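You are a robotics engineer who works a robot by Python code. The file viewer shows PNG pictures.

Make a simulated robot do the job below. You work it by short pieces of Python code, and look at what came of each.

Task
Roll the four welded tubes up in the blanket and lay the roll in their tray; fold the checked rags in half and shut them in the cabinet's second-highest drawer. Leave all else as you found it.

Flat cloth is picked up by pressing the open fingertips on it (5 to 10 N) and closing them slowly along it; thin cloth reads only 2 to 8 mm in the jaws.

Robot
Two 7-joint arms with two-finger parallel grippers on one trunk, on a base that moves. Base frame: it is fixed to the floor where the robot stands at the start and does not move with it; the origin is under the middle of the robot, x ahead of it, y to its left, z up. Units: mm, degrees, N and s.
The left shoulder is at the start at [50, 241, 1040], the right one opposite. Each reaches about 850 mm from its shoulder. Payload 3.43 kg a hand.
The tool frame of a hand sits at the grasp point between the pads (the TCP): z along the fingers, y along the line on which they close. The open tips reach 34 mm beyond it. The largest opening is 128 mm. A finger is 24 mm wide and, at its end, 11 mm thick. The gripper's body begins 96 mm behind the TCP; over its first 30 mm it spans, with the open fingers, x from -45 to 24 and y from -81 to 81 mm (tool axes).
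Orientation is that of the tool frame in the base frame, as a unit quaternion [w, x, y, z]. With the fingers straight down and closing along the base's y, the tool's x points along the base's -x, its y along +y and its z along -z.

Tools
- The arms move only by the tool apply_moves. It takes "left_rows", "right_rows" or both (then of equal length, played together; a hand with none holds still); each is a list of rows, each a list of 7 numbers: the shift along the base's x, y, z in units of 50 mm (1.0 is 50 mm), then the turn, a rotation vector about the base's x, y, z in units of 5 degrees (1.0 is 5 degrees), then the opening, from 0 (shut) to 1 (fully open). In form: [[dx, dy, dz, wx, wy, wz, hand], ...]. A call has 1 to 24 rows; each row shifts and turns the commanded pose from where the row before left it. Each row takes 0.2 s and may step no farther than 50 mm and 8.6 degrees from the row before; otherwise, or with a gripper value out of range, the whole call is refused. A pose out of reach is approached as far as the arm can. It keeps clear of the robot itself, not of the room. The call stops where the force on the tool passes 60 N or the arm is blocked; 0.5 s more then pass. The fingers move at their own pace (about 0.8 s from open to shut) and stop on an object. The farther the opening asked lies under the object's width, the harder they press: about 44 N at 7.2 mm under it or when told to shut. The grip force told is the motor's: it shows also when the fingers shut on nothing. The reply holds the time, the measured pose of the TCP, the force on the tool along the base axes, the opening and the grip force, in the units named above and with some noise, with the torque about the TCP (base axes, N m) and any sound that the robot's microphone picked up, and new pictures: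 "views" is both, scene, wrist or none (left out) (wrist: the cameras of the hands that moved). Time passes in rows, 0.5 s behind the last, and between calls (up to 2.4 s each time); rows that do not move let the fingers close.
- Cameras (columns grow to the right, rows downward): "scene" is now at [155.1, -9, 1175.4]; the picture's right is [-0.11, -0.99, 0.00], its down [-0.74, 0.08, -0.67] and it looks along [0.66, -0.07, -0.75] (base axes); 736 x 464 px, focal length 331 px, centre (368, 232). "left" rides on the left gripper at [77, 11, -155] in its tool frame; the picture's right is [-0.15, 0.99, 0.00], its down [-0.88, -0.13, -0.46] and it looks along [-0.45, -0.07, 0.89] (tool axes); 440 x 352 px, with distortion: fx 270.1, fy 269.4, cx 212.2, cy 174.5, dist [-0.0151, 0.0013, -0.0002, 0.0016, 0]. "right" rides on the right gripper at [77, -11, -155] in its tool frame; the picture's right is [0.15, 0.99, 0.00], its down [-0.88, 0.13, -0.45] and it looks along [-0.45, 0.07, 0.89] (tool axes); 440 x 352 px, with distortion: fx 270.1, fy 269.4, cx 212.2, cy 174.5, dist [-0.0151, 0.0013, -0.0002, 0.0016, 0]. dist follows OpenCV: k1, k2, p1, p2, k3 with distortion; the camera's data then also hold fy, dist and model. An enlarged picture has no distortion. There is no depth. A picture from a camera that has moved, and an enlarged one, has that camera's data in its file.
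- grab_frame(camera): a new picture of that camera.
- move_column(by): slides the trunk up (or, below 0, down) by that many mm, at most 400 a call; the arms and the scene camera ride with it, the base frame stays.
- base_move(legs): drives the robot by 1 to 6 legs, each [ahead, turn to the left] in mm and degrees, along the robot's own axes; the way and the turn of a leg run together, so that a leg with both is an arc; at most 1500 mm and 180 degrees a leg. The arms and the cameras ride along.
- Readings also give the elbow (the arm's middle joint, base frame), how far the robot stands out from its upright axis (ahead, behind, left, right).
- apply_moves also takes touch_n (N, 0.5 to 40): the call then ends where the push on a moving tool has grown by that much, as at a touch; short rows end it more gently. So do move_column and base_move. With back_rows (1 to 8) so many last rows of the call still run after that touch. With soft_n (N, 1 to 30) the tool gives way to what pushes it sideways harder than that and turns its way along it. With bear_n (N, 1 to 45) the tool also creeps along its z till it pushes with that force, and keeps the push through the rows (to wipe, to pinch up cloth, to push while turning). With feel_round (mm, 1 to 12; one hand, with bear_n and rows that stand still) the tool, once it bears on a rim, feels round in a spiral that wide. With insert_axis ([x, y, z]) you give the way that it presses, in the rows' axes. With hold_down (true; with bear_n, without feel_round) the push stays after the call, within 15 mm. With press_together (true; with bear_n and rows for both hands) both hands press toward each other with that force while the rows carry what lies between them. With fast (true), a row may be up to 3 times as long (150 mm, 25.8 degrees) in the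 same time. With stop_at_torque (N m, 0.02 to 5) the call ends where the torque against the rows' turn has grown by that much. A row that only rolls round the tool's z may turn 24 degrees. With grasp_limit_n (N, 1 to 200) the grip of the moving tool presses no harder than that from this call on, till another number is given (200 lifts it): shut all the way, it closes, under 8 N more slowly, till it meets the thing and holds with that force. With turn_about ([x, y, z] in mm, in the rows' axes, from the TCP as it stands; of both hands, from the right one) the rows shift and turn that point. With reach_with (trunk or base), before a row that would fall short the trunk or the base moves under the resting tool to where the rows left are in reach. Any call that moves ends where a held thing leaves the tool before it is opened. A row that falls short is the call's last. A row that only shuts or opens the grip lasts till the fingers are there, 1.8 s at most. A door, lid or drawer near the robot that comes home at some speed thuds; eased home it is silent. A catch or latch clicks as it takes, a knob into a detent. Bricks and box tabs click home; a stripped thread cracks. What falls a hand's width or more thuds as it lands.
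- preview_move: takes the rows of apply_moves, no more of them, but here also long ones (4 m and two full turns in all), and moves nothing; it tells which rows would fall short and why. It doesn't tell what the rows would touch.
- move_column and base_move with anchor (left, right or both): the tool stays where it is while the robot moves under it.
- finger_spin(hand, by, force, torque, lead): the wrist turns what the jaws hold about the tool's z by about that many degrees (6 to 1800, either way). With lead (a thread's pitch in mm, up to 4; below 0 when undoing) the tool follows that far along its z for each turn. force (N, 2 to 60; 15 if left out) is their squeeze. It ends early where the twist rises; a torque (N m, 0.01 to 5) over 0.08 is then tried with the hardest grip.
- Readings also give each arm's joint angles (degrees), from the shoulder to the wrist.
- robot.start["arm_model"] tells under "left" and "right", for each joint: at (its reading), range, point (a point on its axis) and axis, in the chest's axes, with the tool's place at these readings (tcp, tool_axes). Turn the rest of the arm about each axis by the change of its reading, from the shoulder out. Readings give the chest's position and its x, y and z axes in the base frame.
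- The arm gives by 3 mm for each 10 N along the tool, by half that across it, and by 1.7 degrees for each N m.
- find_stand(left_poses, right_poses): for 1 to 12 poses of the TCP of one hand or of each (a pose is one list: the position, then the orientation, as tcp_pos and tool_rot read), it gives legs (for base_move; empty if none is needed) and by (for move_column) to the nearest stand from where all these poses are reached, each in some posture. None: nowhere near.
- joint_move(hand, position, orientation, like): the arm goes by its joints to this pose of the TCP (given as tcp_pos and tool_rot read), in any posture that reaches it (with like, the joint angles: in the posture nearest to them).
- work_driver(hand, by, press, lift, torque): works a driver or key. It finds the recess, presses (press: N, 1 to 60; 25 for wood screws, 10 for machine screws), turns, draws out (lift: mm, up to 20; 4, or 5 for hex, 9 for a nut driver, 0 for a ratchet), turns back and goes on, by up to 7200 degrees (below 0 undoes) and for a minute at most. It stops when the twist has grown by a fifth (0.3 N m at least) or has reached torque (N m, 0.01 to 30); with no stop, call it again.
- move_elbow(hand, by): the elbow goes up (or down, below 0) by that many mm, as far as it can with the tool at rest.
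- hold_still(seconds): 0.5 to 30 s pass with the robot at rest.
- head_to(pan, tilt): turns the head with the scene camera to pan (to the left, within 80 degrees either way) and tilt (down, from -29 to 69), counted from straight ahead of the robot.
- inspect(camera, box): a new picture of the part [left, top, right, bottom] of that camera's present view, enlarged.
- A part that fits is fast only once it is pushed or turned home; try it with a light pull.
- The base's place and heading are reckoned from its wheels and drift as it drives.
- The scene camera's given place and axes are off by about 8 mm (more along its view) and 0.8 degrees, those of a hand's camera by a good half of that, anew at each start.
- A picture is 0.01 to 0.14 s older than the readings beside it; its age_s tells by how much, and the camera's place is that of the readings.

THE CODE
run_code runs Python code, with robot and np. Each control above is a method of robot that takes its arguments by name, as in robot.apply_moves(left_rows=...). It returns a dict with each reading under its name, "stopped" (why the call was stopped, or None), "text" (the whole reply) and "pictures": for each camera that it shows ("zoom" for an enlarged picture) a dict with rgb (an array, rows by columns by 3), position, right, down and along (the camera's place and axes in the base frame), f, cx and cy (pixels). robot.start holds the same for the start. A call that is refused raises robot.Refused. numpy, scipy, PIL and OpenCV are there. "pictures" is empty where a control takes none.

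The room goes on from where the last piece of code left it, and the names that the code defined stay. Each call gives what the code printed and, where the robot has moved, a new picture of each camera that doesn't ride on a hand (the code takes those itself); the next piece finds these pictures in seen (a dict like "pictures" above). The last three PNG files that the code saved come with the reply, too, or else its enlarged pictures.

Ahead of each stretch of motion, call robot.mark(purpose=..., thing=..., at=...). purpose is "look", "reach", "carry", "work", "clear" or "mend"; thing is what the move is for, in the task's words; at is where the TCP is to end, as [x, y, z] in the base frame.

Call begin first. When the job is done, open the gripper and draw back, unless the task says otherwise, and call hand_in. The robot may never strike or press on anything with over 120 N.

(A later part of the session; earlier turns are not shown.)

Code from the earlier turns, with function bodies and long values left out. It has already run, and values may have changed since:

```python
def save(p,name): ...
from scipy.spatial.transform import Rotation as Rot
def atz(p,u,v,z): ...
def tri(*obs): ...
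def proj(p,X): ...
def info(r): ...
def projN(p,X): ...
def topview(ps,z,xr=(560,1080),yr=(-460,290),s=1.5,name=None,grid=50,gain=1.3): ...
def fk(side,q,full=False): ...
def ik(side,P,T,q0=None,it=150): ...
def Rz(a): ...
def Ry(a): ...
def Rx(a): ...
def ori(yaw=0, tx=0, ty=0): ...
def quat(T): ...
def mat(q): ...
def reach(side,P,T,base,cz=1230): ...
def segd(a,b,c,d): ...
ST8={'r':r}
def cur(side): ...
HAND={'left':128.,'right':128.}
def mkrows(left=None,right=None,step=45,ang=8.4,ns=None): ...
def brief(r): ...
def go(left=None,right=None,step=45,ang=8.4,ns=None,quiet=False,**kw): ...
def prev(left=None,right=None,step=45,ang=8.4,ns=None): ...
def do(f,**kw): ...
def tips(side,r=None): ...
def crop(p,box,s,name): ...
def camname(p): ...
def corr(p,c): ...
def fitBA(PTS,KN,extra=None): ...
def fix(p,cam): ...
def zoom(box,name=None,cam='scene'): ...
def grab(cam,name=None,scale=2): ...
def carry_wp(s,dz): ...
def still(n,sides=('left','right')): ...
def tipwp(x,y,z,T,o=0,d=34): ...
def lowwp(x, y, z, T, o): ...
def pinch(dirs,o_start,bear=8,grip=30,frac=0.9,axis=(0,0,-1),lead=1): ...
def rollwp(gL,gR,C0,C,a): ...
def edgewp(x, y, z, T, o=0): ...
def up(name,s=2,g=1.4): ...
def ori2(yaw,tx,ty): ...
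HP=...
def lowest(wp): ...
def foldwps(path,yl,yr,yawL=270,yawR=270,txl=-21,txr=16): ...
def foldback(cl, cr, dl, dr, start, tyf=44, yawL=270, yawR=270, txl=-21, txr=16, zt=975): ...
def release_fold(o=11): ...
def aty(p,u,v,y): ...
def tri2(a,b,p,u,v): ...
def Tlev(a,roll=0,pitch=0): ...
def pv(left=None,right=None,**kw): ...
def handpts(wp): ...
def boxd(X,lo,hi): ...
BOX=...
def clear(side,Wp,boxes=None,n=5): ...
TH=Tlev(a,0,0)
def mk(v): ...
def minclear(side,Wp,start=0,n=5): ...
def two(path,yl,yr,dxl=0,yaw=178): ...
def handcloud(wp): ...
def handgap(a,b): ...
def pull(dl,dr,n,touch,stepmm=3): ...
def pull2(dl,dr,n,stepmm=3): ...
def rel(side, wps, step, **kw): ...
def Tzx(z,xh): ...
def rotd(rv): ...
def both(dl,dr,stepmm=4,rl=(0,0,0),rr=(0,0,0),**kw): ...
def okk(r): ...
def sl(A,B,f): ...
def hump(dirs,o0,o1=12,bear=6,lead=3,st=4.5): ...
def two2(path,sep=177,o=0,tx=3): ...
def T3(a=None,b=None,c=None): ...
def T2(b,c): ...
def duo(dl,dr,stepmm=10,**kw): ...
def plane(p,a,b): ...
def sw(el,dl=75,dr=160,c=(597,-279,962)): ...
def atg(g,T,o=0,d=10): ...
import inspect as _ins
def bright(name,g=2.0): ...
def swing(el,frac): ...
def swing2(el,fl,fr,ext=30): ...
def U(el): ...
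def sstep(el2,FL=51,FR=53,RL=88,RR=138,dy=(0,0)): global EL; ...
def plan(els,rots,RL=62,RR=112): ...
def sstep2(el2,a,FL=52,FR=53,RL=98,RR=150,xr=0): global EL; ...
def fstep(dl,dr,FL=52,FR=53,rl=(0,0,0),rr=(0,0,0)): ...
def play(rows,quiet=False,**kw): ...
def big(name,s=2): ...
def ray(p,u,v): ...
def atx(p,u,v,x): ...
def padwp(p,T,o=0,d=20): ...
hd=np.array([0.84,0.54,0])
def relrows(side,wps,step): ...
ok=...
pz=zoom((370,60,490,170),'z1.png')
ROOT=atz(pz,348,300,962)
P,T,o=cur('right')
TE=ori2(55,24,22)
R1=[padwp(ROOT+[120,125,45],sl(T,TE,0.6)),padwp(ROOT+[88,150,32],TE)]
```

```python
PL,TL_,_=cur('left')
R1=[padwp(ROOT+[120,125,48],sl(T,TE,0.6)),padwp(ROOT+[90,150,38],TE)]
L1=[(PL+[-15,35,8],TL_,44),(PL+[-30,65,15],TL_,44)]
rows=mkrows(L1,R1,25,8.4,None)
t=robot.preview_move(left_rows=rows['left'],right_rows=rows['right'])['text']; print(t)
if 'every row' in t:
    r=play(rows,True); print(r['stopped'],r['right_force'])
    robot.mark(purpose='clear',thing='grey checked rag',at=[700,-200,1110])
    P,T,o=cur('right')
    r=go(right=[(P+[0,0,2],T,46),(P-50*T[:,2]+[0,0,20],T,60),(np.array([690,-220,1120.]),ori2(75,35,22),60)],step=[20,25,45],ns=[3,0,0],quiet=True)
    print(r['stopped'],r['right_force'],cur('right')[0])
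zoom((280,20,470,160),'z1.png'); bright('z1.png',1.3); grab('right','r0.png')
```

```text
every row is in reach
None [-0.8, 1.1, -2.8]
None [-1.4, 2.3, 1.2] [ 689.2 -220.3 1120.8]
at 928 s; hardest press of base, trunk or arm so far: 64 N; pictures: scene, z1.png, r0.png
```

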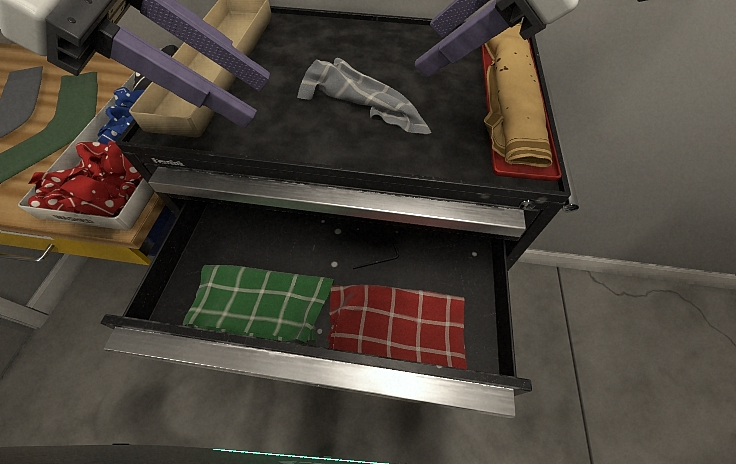

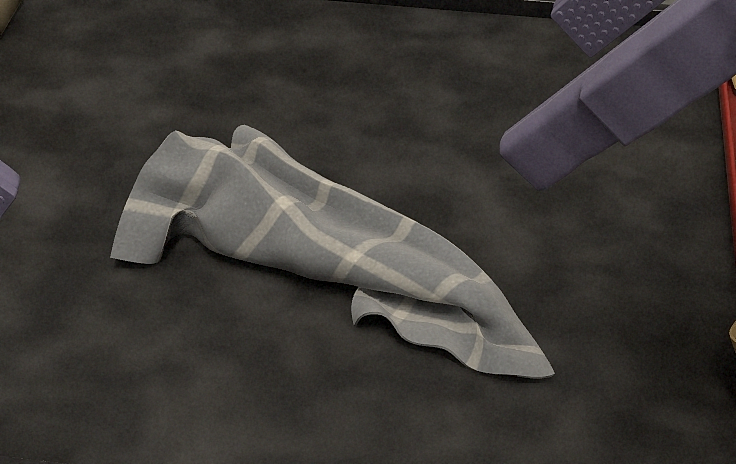

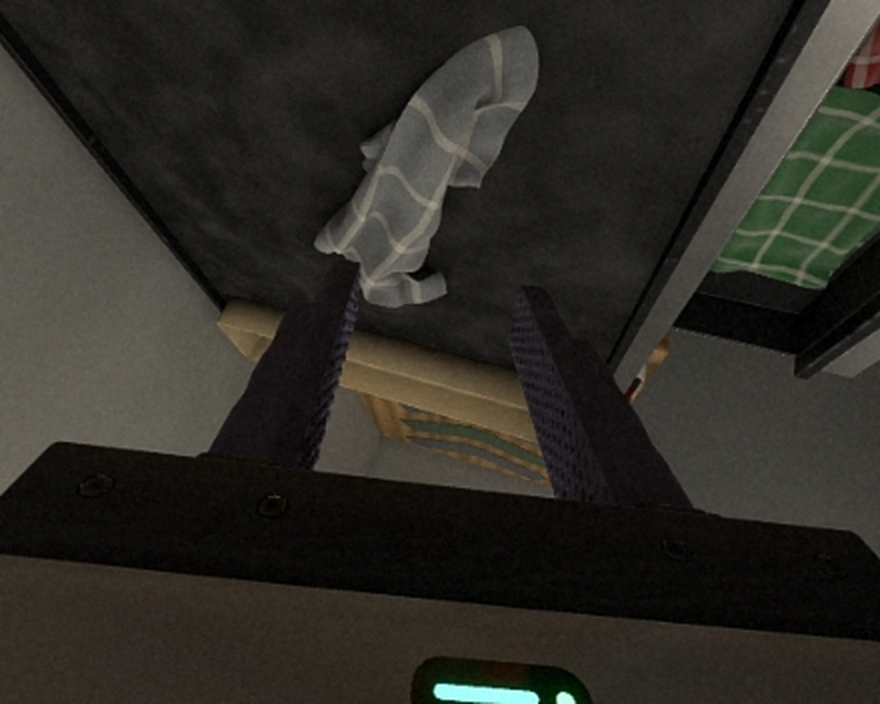

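```python
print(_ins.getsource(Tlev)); print(Tlev(48).round(3)); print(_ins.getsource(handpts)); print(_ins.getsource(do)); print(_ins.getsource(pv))
pz=zoom((400,330,560,440),'z1.png'); bright('z1.png',1.2)
print(ST8['r']['right_joint angles'],ST8['r']['right_elbow'])
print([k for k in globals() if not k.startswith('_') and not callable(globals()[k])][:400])
```

```text
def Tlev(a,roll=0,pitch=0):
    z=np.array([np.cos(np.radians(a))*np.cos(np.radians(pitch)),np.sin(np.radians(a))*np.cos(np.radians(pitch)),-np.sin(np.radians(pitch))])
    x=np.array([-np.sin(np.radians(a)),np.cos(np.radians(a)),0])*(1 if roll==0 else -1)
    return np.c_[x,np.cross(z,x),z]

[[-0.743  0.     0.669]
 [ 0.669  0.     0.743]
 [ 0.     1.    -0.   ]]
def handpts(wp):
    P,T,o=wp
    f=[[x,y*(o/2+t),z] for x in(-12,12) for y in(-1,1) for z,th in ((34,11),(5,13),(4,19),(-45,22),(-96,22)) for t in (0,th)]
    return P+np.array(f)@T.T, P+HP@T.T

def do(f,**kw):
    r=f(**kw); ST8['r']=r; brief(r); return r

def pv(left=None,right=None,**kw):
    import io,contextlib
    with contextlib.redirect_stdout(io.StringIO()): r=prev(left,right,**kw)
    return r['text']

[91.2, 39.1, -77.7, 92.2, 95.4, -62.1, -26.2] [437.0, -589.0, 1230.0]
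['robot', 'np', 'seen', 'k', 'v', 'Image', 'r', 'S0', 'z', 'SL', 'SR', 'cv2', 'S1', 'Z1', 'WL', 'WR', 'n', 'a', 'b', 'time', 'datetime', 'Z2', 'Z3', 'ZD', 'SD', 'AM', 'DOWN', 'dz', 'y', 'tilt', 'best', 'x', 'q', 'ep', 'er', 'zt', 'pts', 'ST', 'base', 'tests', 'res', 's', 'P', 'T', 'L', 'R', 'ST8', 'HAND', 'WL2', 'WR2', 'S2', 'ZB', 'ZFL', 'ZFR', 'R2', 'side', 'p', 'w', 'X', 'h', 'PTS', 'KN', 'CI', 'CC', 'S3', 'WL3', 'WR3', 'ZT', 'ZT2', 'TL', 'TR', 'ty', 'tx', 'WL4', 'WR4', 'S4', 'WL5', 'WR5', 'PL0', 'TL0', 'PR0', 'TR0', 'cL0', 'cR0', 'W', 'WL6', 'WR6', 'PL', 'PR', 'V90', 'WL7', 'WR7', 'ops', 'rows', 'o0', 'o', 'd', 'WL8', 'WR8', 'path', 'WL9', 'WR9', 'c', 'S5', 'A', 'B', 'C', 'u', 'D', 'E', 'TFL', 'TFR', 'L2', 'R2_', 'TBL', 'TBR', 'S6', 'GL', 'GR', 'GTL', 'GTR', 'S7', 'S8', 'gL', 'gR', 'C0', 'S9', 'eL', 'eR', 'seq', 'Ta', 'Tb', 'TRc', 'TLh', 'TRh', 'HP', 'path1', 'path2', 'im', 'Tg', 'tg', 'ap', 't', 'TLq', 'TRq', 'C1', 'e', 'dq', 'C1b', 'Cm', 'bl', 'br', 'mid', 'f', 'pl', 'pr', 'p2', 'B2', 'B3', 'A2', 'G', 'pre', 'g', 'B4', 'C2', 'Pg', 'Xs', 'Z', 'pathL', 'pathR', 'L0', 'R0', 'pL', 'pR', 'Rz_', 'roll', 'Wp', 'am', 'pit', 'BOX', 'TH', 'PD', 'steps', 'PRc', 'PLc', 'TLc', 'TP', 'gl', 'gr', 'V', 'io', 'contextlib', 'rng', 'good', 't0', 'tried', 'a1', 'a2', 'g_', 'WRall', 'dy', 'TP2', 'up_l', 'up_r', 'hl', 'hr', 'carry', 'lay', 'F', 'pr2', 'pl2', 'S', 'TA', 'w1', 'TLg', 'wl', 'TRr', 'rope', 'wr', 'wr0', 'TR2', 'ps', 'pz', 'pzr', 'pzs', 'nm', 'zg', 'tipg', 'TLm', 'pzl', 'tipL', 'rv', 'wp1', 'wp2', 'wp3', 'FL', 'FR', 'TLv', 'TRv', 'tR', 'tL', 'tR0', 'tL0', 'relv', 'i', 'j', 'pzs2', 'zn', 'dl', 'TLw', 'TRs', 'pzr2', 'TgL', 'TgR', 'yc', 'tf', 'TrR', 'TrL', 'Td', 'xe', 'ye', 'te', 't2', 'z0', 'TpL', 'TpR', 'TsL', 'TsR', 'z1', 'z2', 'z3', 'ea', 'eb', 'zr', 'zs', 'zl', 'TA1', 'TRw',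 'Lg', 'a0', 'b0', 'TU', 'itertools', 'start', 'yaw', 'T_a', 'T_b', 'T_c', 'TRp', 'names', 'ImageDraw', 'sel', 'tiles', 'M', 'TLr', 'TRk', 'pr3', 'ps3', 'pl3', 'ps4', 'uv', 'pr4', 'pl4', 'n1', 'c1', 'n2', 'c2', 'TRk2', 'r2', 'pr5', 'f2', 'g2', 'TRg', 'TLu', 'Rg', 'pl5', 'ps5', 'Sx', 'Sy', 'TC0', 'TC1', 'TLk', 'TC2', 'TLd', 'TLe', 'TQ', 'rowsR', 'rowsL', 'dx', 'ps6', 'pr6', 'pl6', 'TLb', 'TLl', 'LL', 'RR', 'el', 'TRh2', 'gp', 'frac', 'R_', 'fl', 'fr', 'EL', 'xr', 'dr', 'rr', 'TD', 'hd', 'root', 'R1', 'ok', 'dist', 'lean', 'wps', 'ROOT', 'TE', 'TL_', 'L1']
at 928 s; hardest press of base, trunk or arm so far: 64 N; pictures: z1.png
```

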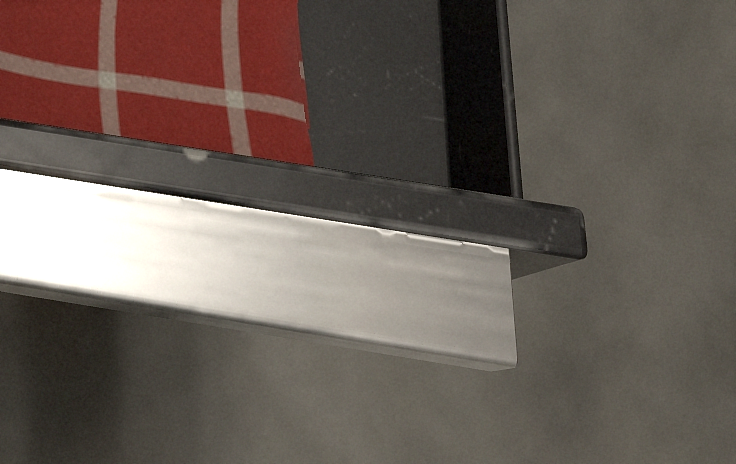

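```python
print(TH.round(2))
for uv in ((516,363),(509,249),(0,281),(584,258),(582,208)): print(uv,atz(pz,*uv,834).round(1),atz(pz,*uv,842).round(1))
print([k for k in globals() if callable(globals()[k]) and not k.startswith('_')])
P,T,o=cur('right')
for roll in (0,1):
  for pit in (0,20):
    Tt=Tlev(48,roll,pit)
    Wp=[tipwp(560,-400,1060,sl(T,Tt,0.4),40),tipwp(400,-440,940,sl(T,Tt,0.8),20),tipwp(300,-350,880,Tt,4),tipwp(303,-320,824,Tt,4),tipwp(545,-325,824,Tt,4)]
    rows=mkrows(None,Wp,400,60,None)
    print(roll,pit,round(np.degrees(Rot.from_matrix(Tt@T.T).magnitude())),robot.preview_move(right_rows=rows['right'])['text'][:300])
```

```text
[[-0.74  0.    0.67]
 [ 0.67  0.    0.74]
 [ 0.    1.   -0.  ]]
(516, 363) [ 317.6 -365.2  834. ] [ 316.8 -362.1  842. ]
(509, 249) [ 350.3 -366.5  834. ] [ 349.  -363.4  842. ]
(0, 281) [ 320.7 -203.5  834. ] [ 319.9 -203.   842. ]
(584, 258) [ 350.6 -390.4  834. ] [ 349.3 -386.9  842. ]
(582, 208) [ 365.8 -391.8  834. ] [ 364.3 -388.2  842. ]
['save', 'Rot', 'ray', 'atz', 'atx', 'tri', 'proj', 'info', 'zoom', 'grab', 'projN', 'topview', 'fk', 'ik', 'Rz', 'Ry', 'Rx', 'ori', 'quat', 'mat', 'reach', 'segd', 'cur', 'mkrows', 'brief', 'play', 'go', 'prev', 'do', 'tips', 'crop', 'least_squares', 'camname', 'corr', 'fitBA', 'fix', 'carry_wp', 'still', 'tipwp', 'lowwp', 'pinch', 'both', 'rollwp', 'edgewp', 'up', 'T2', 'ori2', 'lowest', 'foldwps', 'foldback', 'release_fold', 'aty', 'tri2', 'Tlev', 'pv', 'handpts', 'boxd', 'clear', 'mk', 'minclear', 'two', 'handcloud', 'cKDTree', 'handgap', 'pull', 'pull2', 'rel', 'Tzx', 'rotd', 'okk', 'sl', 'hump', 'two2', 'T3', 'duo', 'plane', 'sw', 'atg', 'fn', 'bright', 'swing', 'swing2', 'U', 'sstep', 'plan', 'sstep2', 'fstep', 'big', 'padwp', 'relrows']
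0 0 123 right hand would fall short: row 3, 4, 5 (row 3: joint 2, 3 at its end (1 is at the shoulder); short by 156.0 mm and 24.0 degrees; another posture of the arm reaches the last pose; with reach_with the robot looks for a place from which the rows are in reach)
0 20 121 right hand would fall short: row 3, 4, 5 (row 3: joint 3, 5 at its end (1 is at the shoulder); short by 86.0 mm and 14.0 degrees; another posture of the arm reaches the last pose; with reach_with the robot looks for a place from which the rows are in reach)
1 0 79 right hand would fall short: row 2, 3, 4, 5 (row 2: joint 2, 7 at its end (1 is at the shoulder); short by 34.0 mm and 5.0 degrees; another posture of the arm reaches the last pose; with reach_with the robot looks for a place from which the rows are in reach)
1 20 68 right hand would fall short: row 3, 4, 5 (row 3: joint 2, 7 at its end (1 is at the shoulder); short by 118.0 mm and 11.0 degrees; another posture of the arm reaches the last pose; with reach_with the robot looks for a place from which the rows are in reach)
at 928 s; hardest press of base, trunk or arm so far: 64 N; pictures: scene
```

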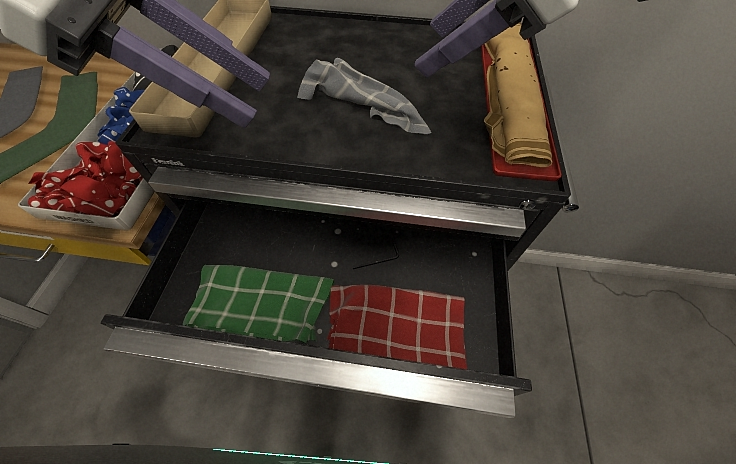

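```python
def frontwp(x,y,z,T,o=2):
    F,H=handpts((np.zeros(3),T,o)); f=F[np.argmax(F[:,0])]
    return (np.array([x,y,z],float)-f,T,o)
PL,TL_,_=cur('left')
for yaw,tx,ty in ((0,-25,40),(0,-30,30),(20,-30,40),(40,-30,40)):
    Tp=ori2(yaw,tx,ty)
    Wp=[tipwp(430,130,980,sl(TL_,Tp,0.6),15),frontwp(315,135,880,Tp),frontwp(312,130,823,Tp),frontwp(440,128,823,Tp),frontwp(562,126,823,Tp)]
    rows=mkrows(Wp,None,400,60,None)
    print(yaw,tx,ty,robot.preview_move(left_rows=rows['left'])['text'][:200])
    clear('left',Wp)
P,T,o=cur('right')
for a,roll,pit in ((48,0,0),(48,1,0),(35,1,0),(35,1,10),(35,0,10)):
    Tt=Tlev(a,roll,pit)
    Wp=[tipwp(560,-300,1040,sl(T,Tt,0.6),55),tipwp(520,-330,940,Tt,55),tipwp(574,-292,918,Tt,55),tipwp(424,-289,918,Tt,55)]
    rows=mkrows(None,Wp,400,60,None)
    print(a,roll,pit,robot.preview_move(right_rows=rows['right'])['text'][:200])
```

```text
0 -25 40 left hand would fall short: row 3, 4, 5 (row 3: joint 4 at its end (1 is at the shoulder); short by 94.0 mm and 25.0 degrees; another posture of the arm reaches the last pose; with reach_with the robo
[430. 130. 980.] {}
[303. 124. 876.] {'h2': (31, 126), 'dF': (52, 144)}
[300. 119. 819.] {'h2': (3, 87), 'dF': (37, 99)}
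[428. 117. 819.] {'h2': (0, 42), 'dL': (42, 27), 'dF': (0, 27)}
[550. 115. 819.] {'cab': (26, 42), 'h1': (45, 37), 'h2': (37, 12), 'dL': (43, 9), 'dF': (32, 9)}
0 -30 30 left hand would fall short: row 3, 4, 5, 6 (row 3: joint 7 at its end (1 is at the shoulder); short by 64.0 mm and 16.0 degrees; another posture of the arm reaches the last pose; with reach_with the r
[430. 130. 980.] {}
[302. 125. 879.] {'h2': (35, 123), 'dF': (52, 132)}
[299. 120. 822.] {'h2': (3, 80), 'dF': (37, 83)}
[427. 118. 822.] {'h2': (0, 51), 'dL': (40, 34), 'dF': (0, 34)}
[549. 116. 822.] {'cab': (26, 14), 'h1': (32, 32), 'h2': (49, 39), 'dL': (41, 33), 'dF': (43, 33)}
20 -30 40 left hand would fall short: row 2, 3, 4 (row 2: joint 7 at its end (1 is at the shoulder); short by 53.0 mm and 13.0 degrees; another posture of the arm reaches the last pose; with reach_with the robo
[430. 130. 980.] {}
[305. 122. 881.] {'h2': (35, 122), 'dF': (52, 129)}
[302. 117. 824.] {'h2': (3, 80), 'dF': (37, 94)}
[430. 115. 824.] {'h2': (0, 27), 'dL': (43, 14), 'dF': (0, 14)}
[552. 113. 824.] {'cab': (26, 36), 'h1': (37, 22), 'h2': (36, 20), 'dL': (43, 10), 'dF': (29, 10)}
40 -30 40 left hand would fall short: row 2, 3, 4 (row 2: joint 7 at its end (1 is at the shoulder); short by 25.0 mm and 5.0 degrees; another posture of the arm reaches the last pose; with reach_with the robot
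[430. 130. 980.] {}
[303. 136. 869.] {'h2': (24, 118), 'dF': (44, 126)}
[300. 131. 812.] {'h2': (3, 92), 'dF': (37, 95)}
[428. 129. 812.] {'h2': (0, 21), 'dL': (21, 34), 'dF': (0, 34)}
[550. 127. 812.] {'cab': (26, 37), 'h1': (38, 22), 'h2': (23, 20), 'dL': (22, 0), 'dF': (17, 0)}
48 0 0 every row is in reach
48 1 0 every row is in reach
35 1 0 right hand would fall short: row 1, 2 (row 1: joint 4 at its end (1 is at the shoulder); short by 32.0 mm and 7.0 degrees; another posture of the arm reaches the last pose; with reach_with the robot l
35 1 10 right hand would fall short: row 1, 2, 3 (row 1: joint 4 at its end (1 is at the shoulder); short by 23.0 mm and 5.0 degrees; another posture of the arm reaches the last pose; with reach_with the robo
35 0 10 right hand would fall short: row 5 (row 5: the arm would meet the robot's body; short by 31.0 mm and 0.0 degrees; no clear posture reaches the last pose from here; it does with the base -100.0 mm ahea
at 928 s; hardest press of base, trunk or arm so far: 64 N; pictures: scene
```

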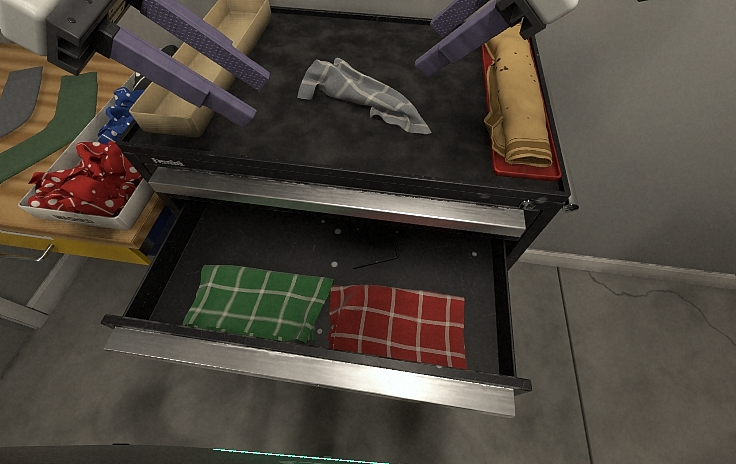

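```python
BK=120*np.array([np.cos(np.radians(2.9)),np.sin(np.radians(2.9)),0])
def sh(W,d): return [(w[0]+d,w[1],w[2]) for w in W]
for d,nm in ((0*BK,'here'),(BK,'back')):
  for yaw,tx,ty in ((0,-20,40),(90,-30,35),(135,-25,40),(180,-20,40)):
    Tp=ori2(yaw,tx,ty)
    Wp=[tipwp(400,100,980,sl(TL_,Tp,0.6),15),frontwp(315,105,880,Tp),frontwp(312,100,823,Tp),frontwp(440,98,823,Tp),frontwp(562,96,823,Tp)]
    rows=mkrows(sh(Wp,d),None,400,60,None)
    print(nm,'L',yaw,tx,ty,robot.preview_move(left_rows=rows['left'])['text'][:110])
  for roll in (0,1):
    Tt=Tlev(45,roll,0)
    Wp=[tipwp(480,-380,1020,sl(T,Tt,0.55),20),tipwp(330,-370,900,Tt,4),tipwp(303,-320,824,Tt,4),tipwp(545,-325,824,Tt,4),tipwp(520,-330,918,Tt,55),tipwp(574,-292,918,Tt,55),tipwp(400,-289,918,Tt,55)]
    rows=mkrows(None,sh(Wp,d),400,60,None)
    print(nm,'R',roll,robot.preview_move(right_rows=rows['right'])['text'][:110])
```

```text
here L 0 -20 40 left hand would fall short: row 3, 4, 5 (row 3: joint 4 at its end (1 is at the shoulder); short by 153.0 mm a
here L 90 -30 35 every row is in reach
here L 135 -25 40 left hand would fall short: row 2 (row 2: joint 4 at its end (1 is at the shoulder); short by 76.0 mm and 8.0 
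here L 180 -20 40 left hand would fall short: row 2, 3 (row 2: joint 4 at its end (1 is at the shoulder); short by 114.0 mm and 
here R 0 right hand would fall short: row 3, 4, 5, 6, 7, 8 (row 3: joint 3, 5 at its end (1 is at the shoulder); short 
here R 1 right hand would fall short: row 1, 2, 3, 4 (row 1: joint 4 at its end (1 is at the shoulder); short by 89.0 m
back L 0 -20 40 every row is in reach
back L 90 -30 35 every row is in reach
back L 135 -25 40 every row is in reach
back L 180 -20 40 every row is in reach
back R 0 every row is in reach
back R 1 every row is in reach
at 928 s; hardest press of base, trunk or arm so far: 64 N; pictures: scene
```

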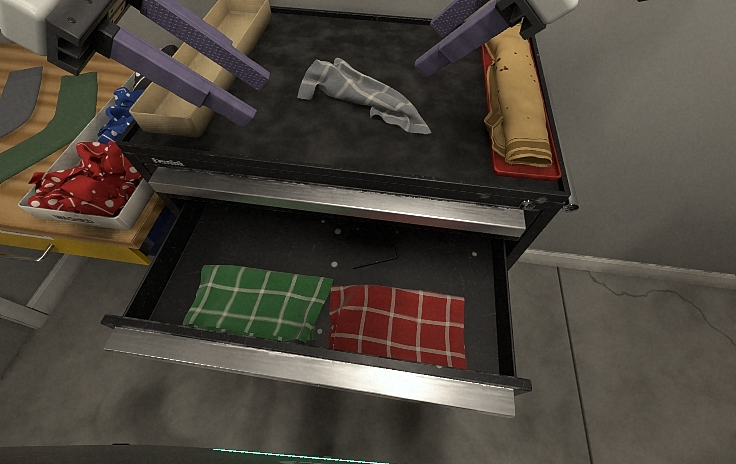

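```python
robot.mark(purpose='reach',thing="the cabinet's second-highest drawer",at=[290,75,845])
r=robot.base_move(legs=[[-120,0]]); ST8['r']=r
print(r['stopped'],r['robot x, y, heading'],cur('left')[0],cur('right')[0])
pz=zoom((100,215,360,380),'z1.png'); bright('z1.png',1.2)
```

```text
None [-5.5, -188.5, 2.7] [ 438.6   -1.4 1125.8] [ 572.4 -226.4 1120.8]
at 929 s; hardest press of base, trunk or arm so far: 64 N; pictures: scene, z1.png
```

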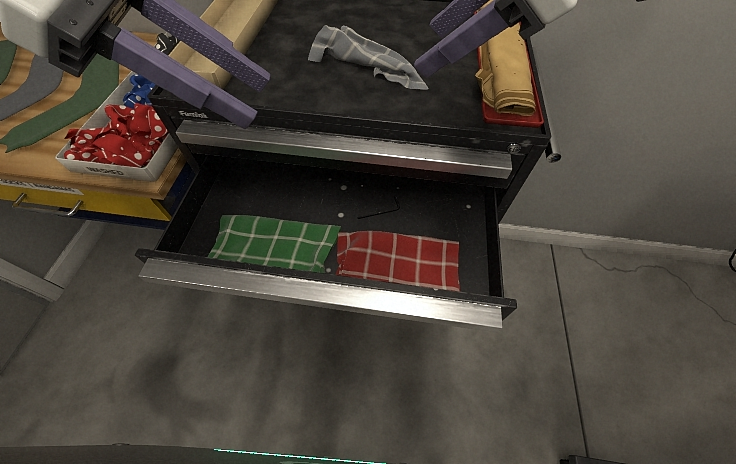

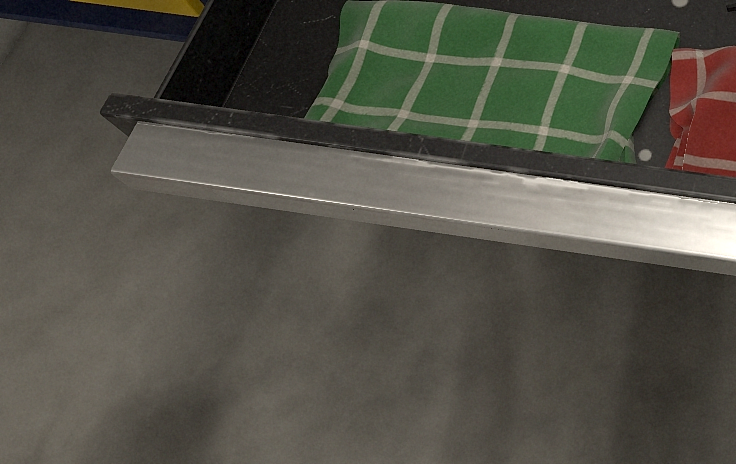

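```python
a=atz(pz,111,171,834); b=atz(pz,736,263,834); print(a,b)
P,T,o=cur('right'); Tt=Tlev(45,1,0)
xh=b[0]+(-260-b[1])*(a[0]-b[0])/(a[1]-b[1]); print('handle front at y=-260',xh)
Wp=[tipwp(400,-300,990,sl(T,Tt,0.55),25),frontwp(xh-28,-268,875,Tt),frontwp(xh-14,-260,822,Tt)]
clear('right',Wp); print([handgap(w,cur('left')) for w in Wp])
rows=mkrows(None,Wp,[45,45,30],8.4,None)
t=robot.preview_move(right_rows=rows['right'])['text']; print(len(rows['right']),t)
```

```text
[329.865 214.339 834.   ] [ 319.97  -150.248  834.   ]
handle front at y=-260 316.9912838417155
[ 400. -300.  990.] {}
[ 281. -260.  874.] {'h2': (35, 87), 'dF': (55, 115)}
[ 295. -252.  821.] {'h2': (13, 98), 'dF': (47, 107)}
[272, 327, 351]
13 right hand would fall short: row 5, 6, 7, 8, 9, 10 (row 5: joint 4 at its end (1 is at the shoulder); short by 7.0 mm and 1.0 degrees; another posture of the arm reaches the last pose; with reach_with the robot looks for a place from which the rows are in reach)
at 929 s; hardest press of base, trunk or arm so far: 64 N; pictures: scene
```

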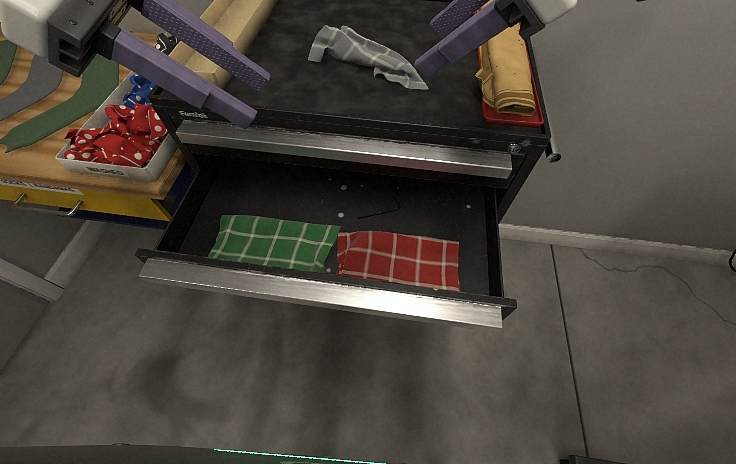

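```python
for mid,f in (((430,-340,950),0.6),((420,-380,950),0.7),((400,-380,940),0.85)):
    Wp=[tipwp(*mid,sl(T,Tt,f),25),frontwp(xh-28,-335,868,Tt),frontwp(xh-14,-310,822,Tt)]
    rows=mkrows(None,Wp,[45,45,30],8.4,None)
    t=robot.preview_move(right_rows=rows['right'])['text']; print(mid,len(rows['right']),t[:120])
    if 'every row' in t: break
clear('right',Wp,n=12)
```

```text
(430, -340, 950) 12 every row is in reach
[ 430. -340.  950.] {}
[ 281. -327.  867.] {'h2': (25, 85), 'dR': (47, 88), 'dF': (38, 88)}
[ 295. -302.  821.] {'h2': (13, 122), 'dF': (47, 131)}
at 929 s; hardest press of base, trunk or arm so far: 64 N; pictures: scene
```

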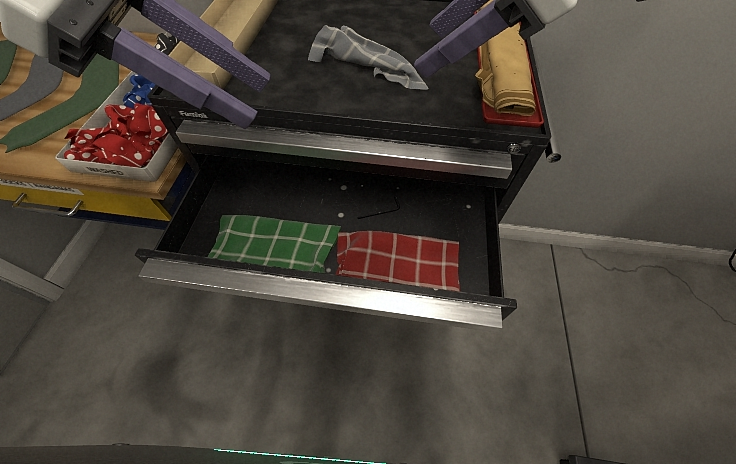

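```python
robot.mark(purpose='reach',thing="the cabinet's second-highest drawer",at=[float(x) for x in Wp[-1][0]])
r=play(rows,True); print(r['stopped'],r['right_force'],r['right_elbow'],r['right_joint angles'],cur('right')[0])
if not r['stopped']:
    P=cur('right')[0]
    robot.mark(purpose='work',thing="the cabinet's second-highest drawer",at=[float(P[0]+249),float(P[1]-5),float(P[2])])
    st=[6,6,6,10,16,22,26,26,26,26,22,16,10,6,4]
    rows={'right':[[s/50,-0.02*s/50,0,0,0,0,2/128] for s in st]}
    print(sum(st),robot.preview_move(right_rows=rows['right'])['text'])
    r=play(rows,True); print(r['stopped'],r['right_force'],r['right_elbow'],cur('right')[0])
zoom((330,120,560,260),'z1.png'); bright('z1.png',1.5)
```

```text
None [-0.9, -1.5, 0.1] [49.0, -680.0, 1048.0] [-8.9, 57.5, -70.7, 101.6, -130.4, -52.8, 63.9] [ 270.9 -325.   820.8]
228 every row is in reach
None [-4.7, -0.5, -0.7] [161.0, -637.0, 1024.0] [ 497.8 -329.3  820.4]
at 936 s; hardest press of base, trunk or arm so far: 64 N; pictures: scene, z1.png
```

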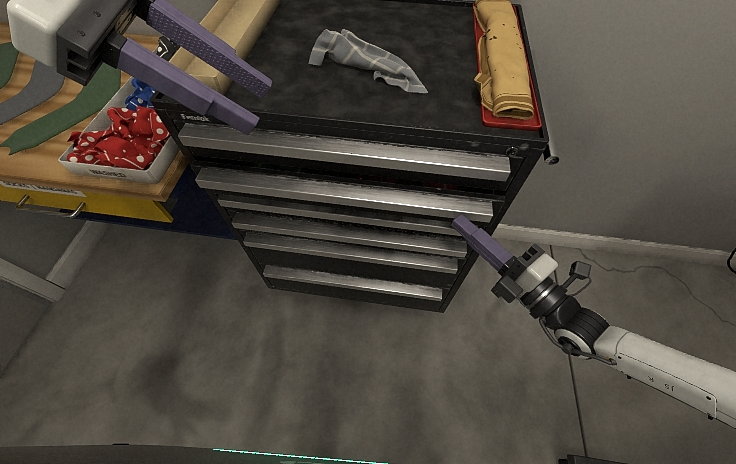

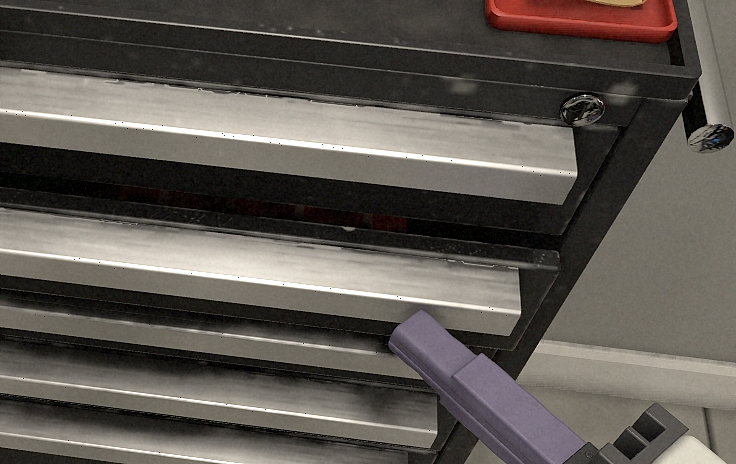

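```python
rows={'right':[[3/50,-0.06/50,0,0,0,0,2/128]]*12}
r=play(rows,True,touch_n=12); print(r['stopped'],r['right_force'],cur('right')[0]); print(r['text'][-400:])
pz=zoom((400,120,560,230),'z1.png'); bright('z1.png',1.5)
F,H=handpts(cur('right')); print(F[np.argmax(F[:,0])])
```

```text
!! heard: click
stopped in row 11 (right hand): the force on the tool changed by as much as was asked; the commanded pose now lies on the row's line, as far along as the tool got [-5.9, -1.9, -2.3] [ 520.2 -330.   819.7]
[-4.6, -189.3, 1228.9]
chest axes: [[0.9987, 0.0503, 0.0004], [-0.0503, 0.9987, 0.0], [-0.0004, -0.0001, 1.0]]
head pan, tilt: [3.9, 57.9]
heard: click
hardest press of base, trunk or arm so far: 64 N
stops so far: 7, the hardest at 62 N
stopped in row 11 (right hand): the force on the tool changed by as much as was asked; the commanded pose now lies on the row's line, as far along as the tool got
[ 552.705 -314.371  830.662]
at 939 s; hardest press of base, trunk or arm so far: 64 N; pictures: scene, z1.png
```

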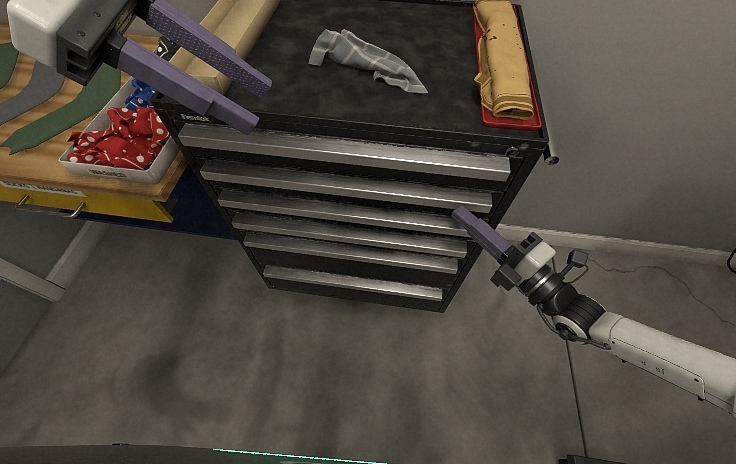

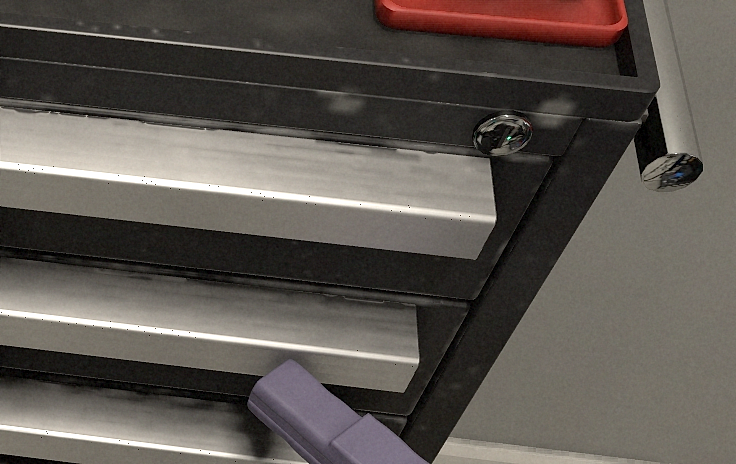

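```python
for nm,uv in dict(t1=(495,217),b1=(477,260),t2=(419,361),b2=(406,393),t1l=(0,168),b1l=(0,204)).items(): print(nm,atx(pz,*uv,552).round(1))
for nm,uv in dict(railbot=(552,156),railtop=(584,118),d1bot=(472,300),rimtop=(658,88),traybot=(640,121)).items(): print(nm,atx(pz,*uv,586).round(1))
```

```text
t1 [ 552.  -369.   927.8]
b1 [ 552.  -371.1  902.5]
t2 [ 552.  -370.1  833.1]
b2 [ 552.  -372.1  808.5]
t1l [ 552.  -174.5  929.1]
b1l [ 552.  -176.   908.5]
railbot [ 586.  -394.2  930. ]
railtop [ 586.  -398.   951.1]
d1bot [ 586.  -394.9  838.5]
rimtop [ 586.  -418.   968.8]
traybot [ 586.  -418.8  952.1]
at 939 s; hardest press of base, trunk or arm so far: 64 N; pictures: none, as the robot has not moved
```

```python
P,T,o=cur('right')
Wp=[(P+[-18,-8,8],Tt,20),tipwp(527,-332,917,Tt,48),tipwp(571,-296,917,Tt,48)]
rows=mkrows(None,Wp,[25,35,20],8.4,None)
t=robot.preview_move(right_rows=rows['right'])['text']; print(t)
robot.mark(purpose='mend',thing="the cabinet's top drawer, to see what holds the grey rag",at=[float(x) for x in Wp[-1][0]])
r=play(rows,True); print(r['stopped'],r['right_force'],cur('right')[0])
if not r['stopped']:
    r=play({'right':[[0,0,0,0,0,0,17/128],[0,0,0,0,0,0,17/128]]},True); print(r['right_opening'],r['right_grasp_force'],r['right_force'])
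    if 18<r['right_opening']<28:
        r=play({'right':[[-4/50,0.08/50,0,0,0,0,17/128]]*6},True,touch_n=24); print(r['stopped'],r['right_force'],cur('right')[0],r['right_opening'])
zoom((400,120,560,230),'z1.png'); bright('z1.png',1.5)
```

```text
every row is in reach
None [-0.5, -0.4, 0.6] [ 547.8 -320.6  917.6]
23.8 44.1 [0.5, 0.8, 1.1]
None [1.5, 0.7, -2.4] [ 525.8 -319.9  916.5] 23.8
at 944 s; hardest press of base, trunk or arm so far: 64 N; pictures: scene, z1.png
```

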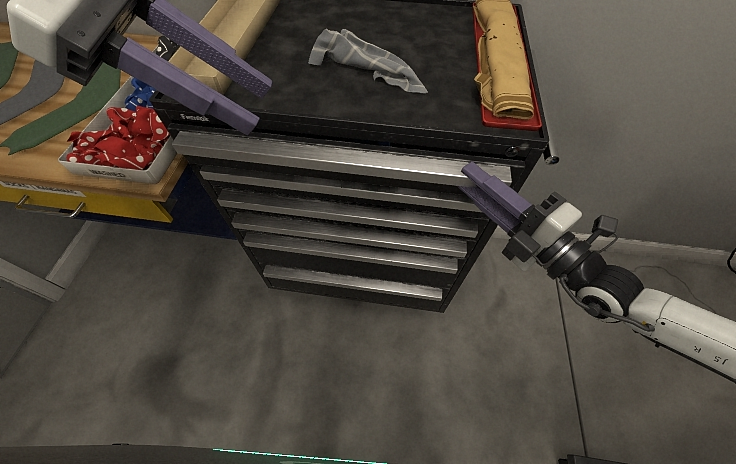

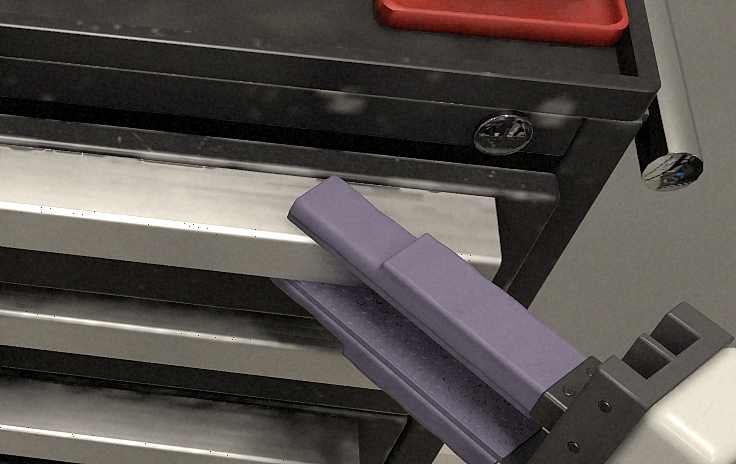

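```python
st=[4,8,12,16,20,20,20,20,20,20,16,12,8,4]
rows={'right':[[-s/50,0.02*s/50,0,0,0,0,17/128] for s in st]}
t=robot.preview_move(right_rows=rows['right'])['text']; print(sum(st),t)
if 'every row' in t:
    r=play(rows,True); print(r['stopped'],r['right_force'],r['right_elbow'],r['right_joint angles'],cur('right')[0])
pz=zoom((120,110,560,330),'z1.png'); bright('z1.png',1.8); big('z1.png')
```

```text
200 every row is in reach
None [1.0, 5.0, -1.0] [65.0, -706.0, 1093.0] [-6.5, 67.1, -62.7, 121.4, -116.8, -40.3, 56.4] [ 325.8 -315.5  916.6]
at 947 s; hardest press of base, trunk or arm so far: 64 N; pictures: scene, z1.png
```

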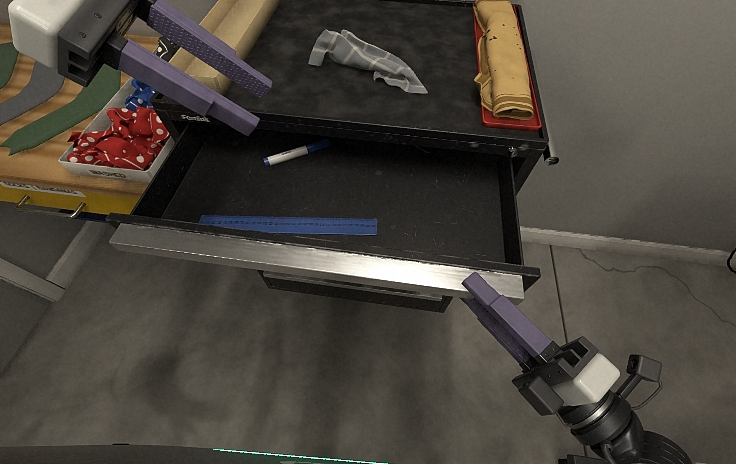

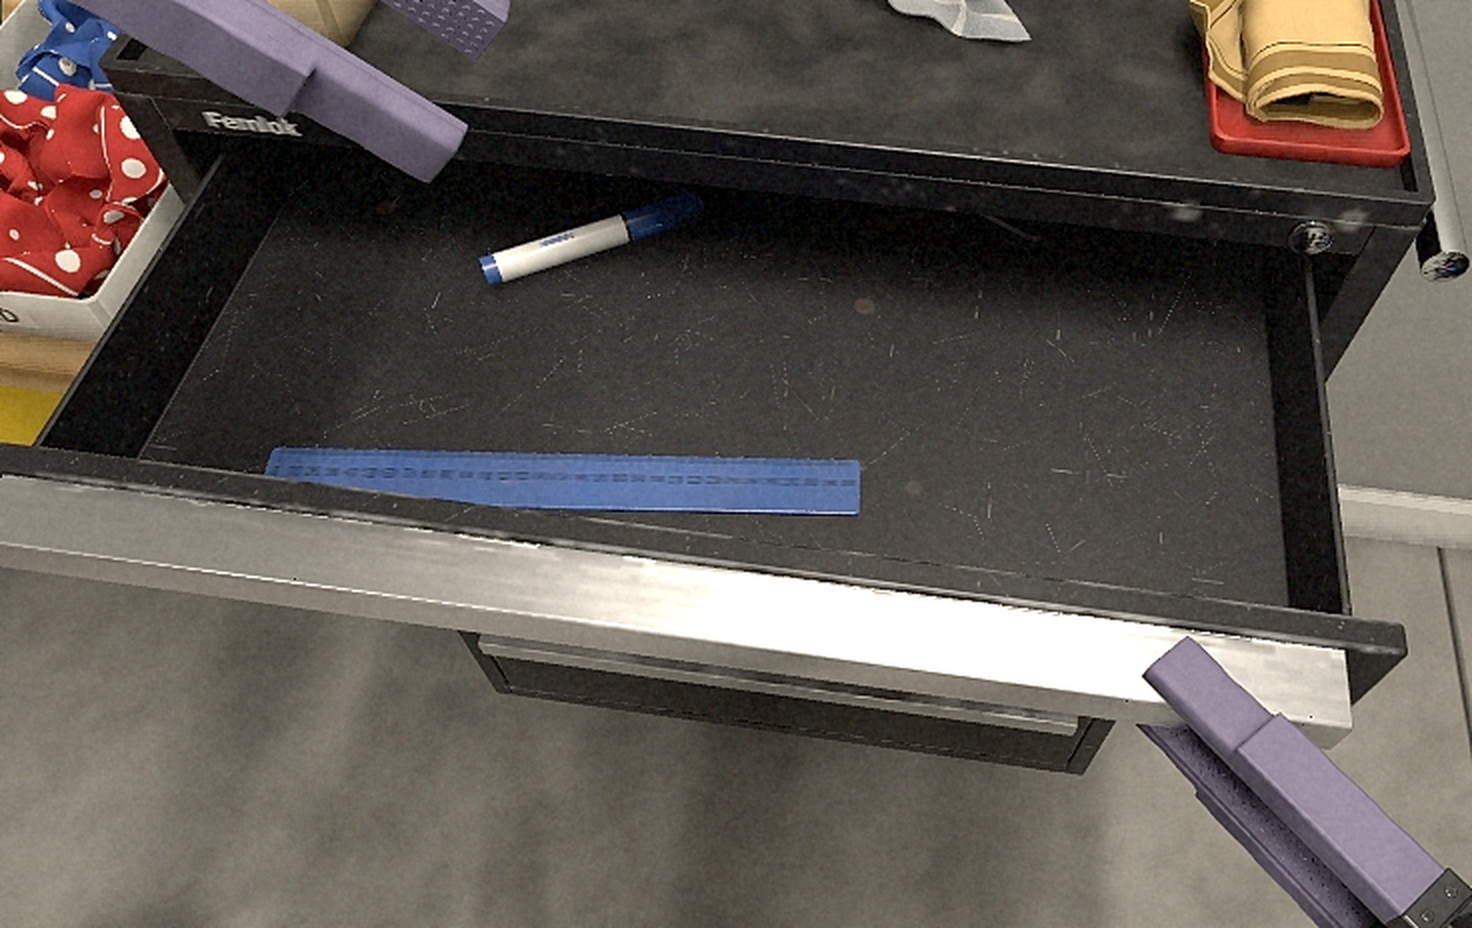

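```python
BOX={'cab':([585,-432,0],[1050,252,970]),'tray':BOX['tray'],'roll':BOX['roll'],'bin':BOX['bin'],
     'd1F':([326,-400,836],[388,240,931]),'d1R':([370,-392,836],[590,-378,925]),'d1L':([370,215,836],[600,232,925]),'d1B':([370,-392,830],[590,232,848])}
def Tlook(a,pit=0):
    z=np.array([np.cos(np.radians(a))*np.cos(np.radians(pit)),np.sin(np.radians(a))*np.cos(np.radians(pit)),np.sin(np.radians(pit))])
    y=np.array([-np.sin(np.radians(a)),np.cos(np.radians(a)),0]); return np.c_[np.cross(y,z),y,z]
print(HP.min(0),HP.max(0))
PL,TL_,_=cur('left')
for a_ in (-15,-25):
    Tk=Tlook(a_,0); print(Tk.round(2))
    tcp=np.array([645,-165 if a_==-25 else -175,990.])
    Wp=[(tcp+[-110,70,110],sl(TL_,Tk,0.75),10),(tcp+[-20,10,70],Tk,4),(tcp,Tk,4)]
    clear('left',Wp,n=8); print([handgap(w,cur('right')) for w in Wp], 'cam',tcp+Tk@[77,11,-155])
    rows=mkrows(Wp,None,45,8.4,None); print(len(rows['left']),robot.preview_move(left_rows=rows['left'][:24])['text'][:200])
```

```text
[ -92  -81 -185] [108  81 -96]
[[ 0.    0.26  0.97]
 [ 0.    0.97 -0.26]
 [-1.    0.    0.  ]]
[ 566. -111. 1087.] {}
[ 658. -174. 1060.] {'d1F': (180, 49)}
[ 678. -184.  990.] {'cab': (8, 12), 'd1F': (165, 52), 'd1B': (130, 34)}
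[184, 150, 133] cam [ 498.129 -124.258  913.   ]
21 left hand would fall short: row 16, 17, 18, 19, 20, 21 (row 16: joint 3, 5 at its end (1 is at the shoulder); short by 17.0 mm and 6.0 degrees; another posture of the arm reaches the last pose; with r
[[ 0.    0.42  0.91]
 [ 0.    0.91 -0.42]
 [-1.    0.    0.  ]]
[ 565. -106. 1088.] {}
[ 656. -169. 1060.] {'d1F': (180, 50)}
[ 676. -179.  990.] {'cab': (8, 0), 'd1F': (167, 57), 'd1B': (130, 34)}
[206, 179, 168] cam [509.171 -89.525 913.   ]
21 left hand would fall short: row 15, 16, 17, 18, 19, 20, 21 (row 15: joint 5 at its end (1 is at the shoulder); short by 23.0 mm and 8.0 degrees; another posture of the arm reaches the last pose; with
at 947 s; hardest press of base, trunk or arm so far: 64 N; pictures: scene
```

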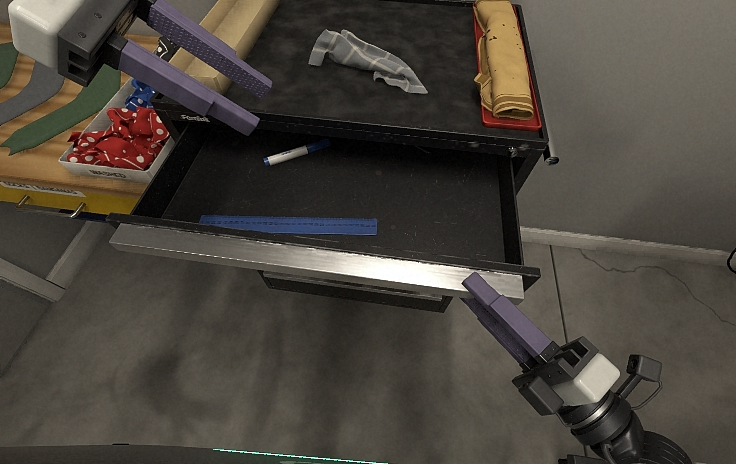

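```python
P,T,o=cur('right')
for a_ in (25,32):
    Tk=Tlook(a_,0)
    tcp=np.array([630,-252,991.]) if a_==25 else np.array([618,-262,991.])
    Wp=[(P+[-1,-1,0],T,48),(P+[-42,-25,0],T,48),(P+[-30,-20,70],sl(T,Tk,0.1),30),(np.array([430,-300,1065.]),sl(T,Tk,0.6),10),(tcp+[-35,-10,62],Tk,4),(tcp,Tk,4)]
    clear('right',Wp,n=8); print([handgap(w,cur('left')) for w in Wp], 'cam',tcp+Tk@[77,-11,-155])
    rows=mkrows(None,Wp,[20,25,45,45,45,25],8.4,[2,0,0,0,0,0]); print(len(rows['right']),robot.preview_move(right_rows=rows['right'][:24])['text'][:200])
```

```text
[ 349. -293.  917.] {'d1F': (0, 52), 'd1B': (36, 96)}
[ 308. -317.  917.] {'d1F': (0, 58), 'd1B': (38, 102)}
[ 321. -312.  988.] {'d1F': (3, 91)}
[ 459. -282. 1067.] {'d1F': (32, 13), 'd1R': (79, 33)}
[ 626. -248. 1053.] {'d1F': (102, 5), 'd1R': (118, 20)}
[ 661. -238.  991.] {'cab': (9, 8), 'tray': (31, 42), 'roll': (47, 53), 'd1F': (150, 28), 'd1R': (83, 7), 'd1B': (131, 35)}
[294, 324, 297, 228, 195, 202] cam [ 494.171 -327.475  914.   ]
20 every row is in reach
[ 349. -293.  917.] {'d1F': (0, 52), 'd1B': (36, 96)}
[ 308. -317.  917.] {'d1F': (0, 58), 'd1B': (38, 102)}
[ 320. -312.  987.] {'d1F': (4, 91)}
[ 457. -280. 1067.] {'d1F': (32, 19), 'd1R': (79, 33)}
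[ 612. -254. 1053.] {'roll': (59, 87), 'd1F': (104, 8), 'd1R': (117, 15)}
[ 647. -244.  991.] {'cab': (9, 5), 'tray': (29, 39), 'roll': (43, 50), 'd1F': (142, 23), 'd1R': (70, 0), 'd1B': (131, 35)}
[294, 324, 297, 227, 220, 224] cam [ 492.382 -353.466  914.   ]
20 every row is in reach
at 947 s; hardest press of base, trunk or arm so far: 64 N; pictures: scene
```

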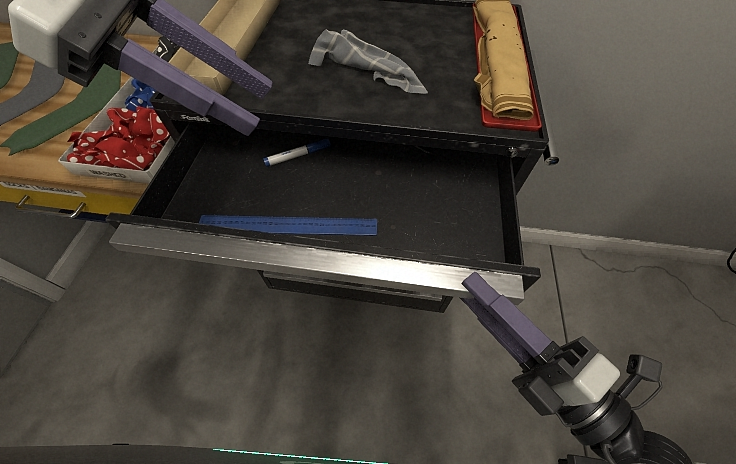

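```python
Tk=Tlook(20,0); tcp=np.array([632,-240,991.])
Wp=[(P+[-1,-1,0],T,48),(P+[-48,-28,0],T,48),(P+[-40,-22,80],sl(T,Tk,0.1),30),(np.array([430,-295,1095.]),sl(T,Tk,0.6),10),(tcp+[-50,-14,88],Tk,4),(tcp+[-5,0,55],Tk,4)]
clear('right',Wp+[(tcp,Tk,4)],n=10)
rows=mkrows(None,Wp,[20,25,45,45,45,35],8.4,[2,0,0,0,0,0]); t=robot.preview_move(right_rows=rows['right'][:24])['text']; print(len(rows['right']),t[:200])
if 'every row' in t:
    robot.mark(purpose='look',thing='grey checked rag, where it is caught under the cabinet top',at=[float(x) for x in tcp])
    r=play(rows,True); print(r['stopped'],r['right_force'],r['right_elbow'],r['right_joint angles'],cur('right')[0])
grab('right','r0.png'); bright('r0.png',1.5)
```

```text
[ 349. -293.  917.] {'d1F': (0, 52), 'd1B': (36, 96)}
[ 302. -320.  917.] {'d1F': (0, 57), 'd1B': (38, 102)}
[ 311. -315.  998.] {'d1F': (12, 102)}
[ 459. -278. 1098.] {'d1F': (45, 31), 'd1R': (91, 56)}
[ 614. -242. 1079.] {'d1F': (130, 31), 'd1R': (148, 49)}
[ 659. -228. 1046.] {'cab': (64, 56), 'd1F': (166, 37), 'd1R': (137, 41)}
[ 664. -228.  991.] {'cab': (9, 16), 'tray': (44, 50), 'roll': (59, 61), 'd1F': (153, 53), 'd1R': (99, 39), 'd1B': (131, 35)}
20 every row is in reach
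None [-2.4, -0.8, -1.2] [216.0, -551.0, 992.0] [29.8, 27.7, -47.6, 104.4, -30.1, -35.0, 67.4] [ 624.8 -240.2 1047.2]
at 953 s; hardest press of base, trunk or arm so far: 64 N; pictures: scene, r0.png
```

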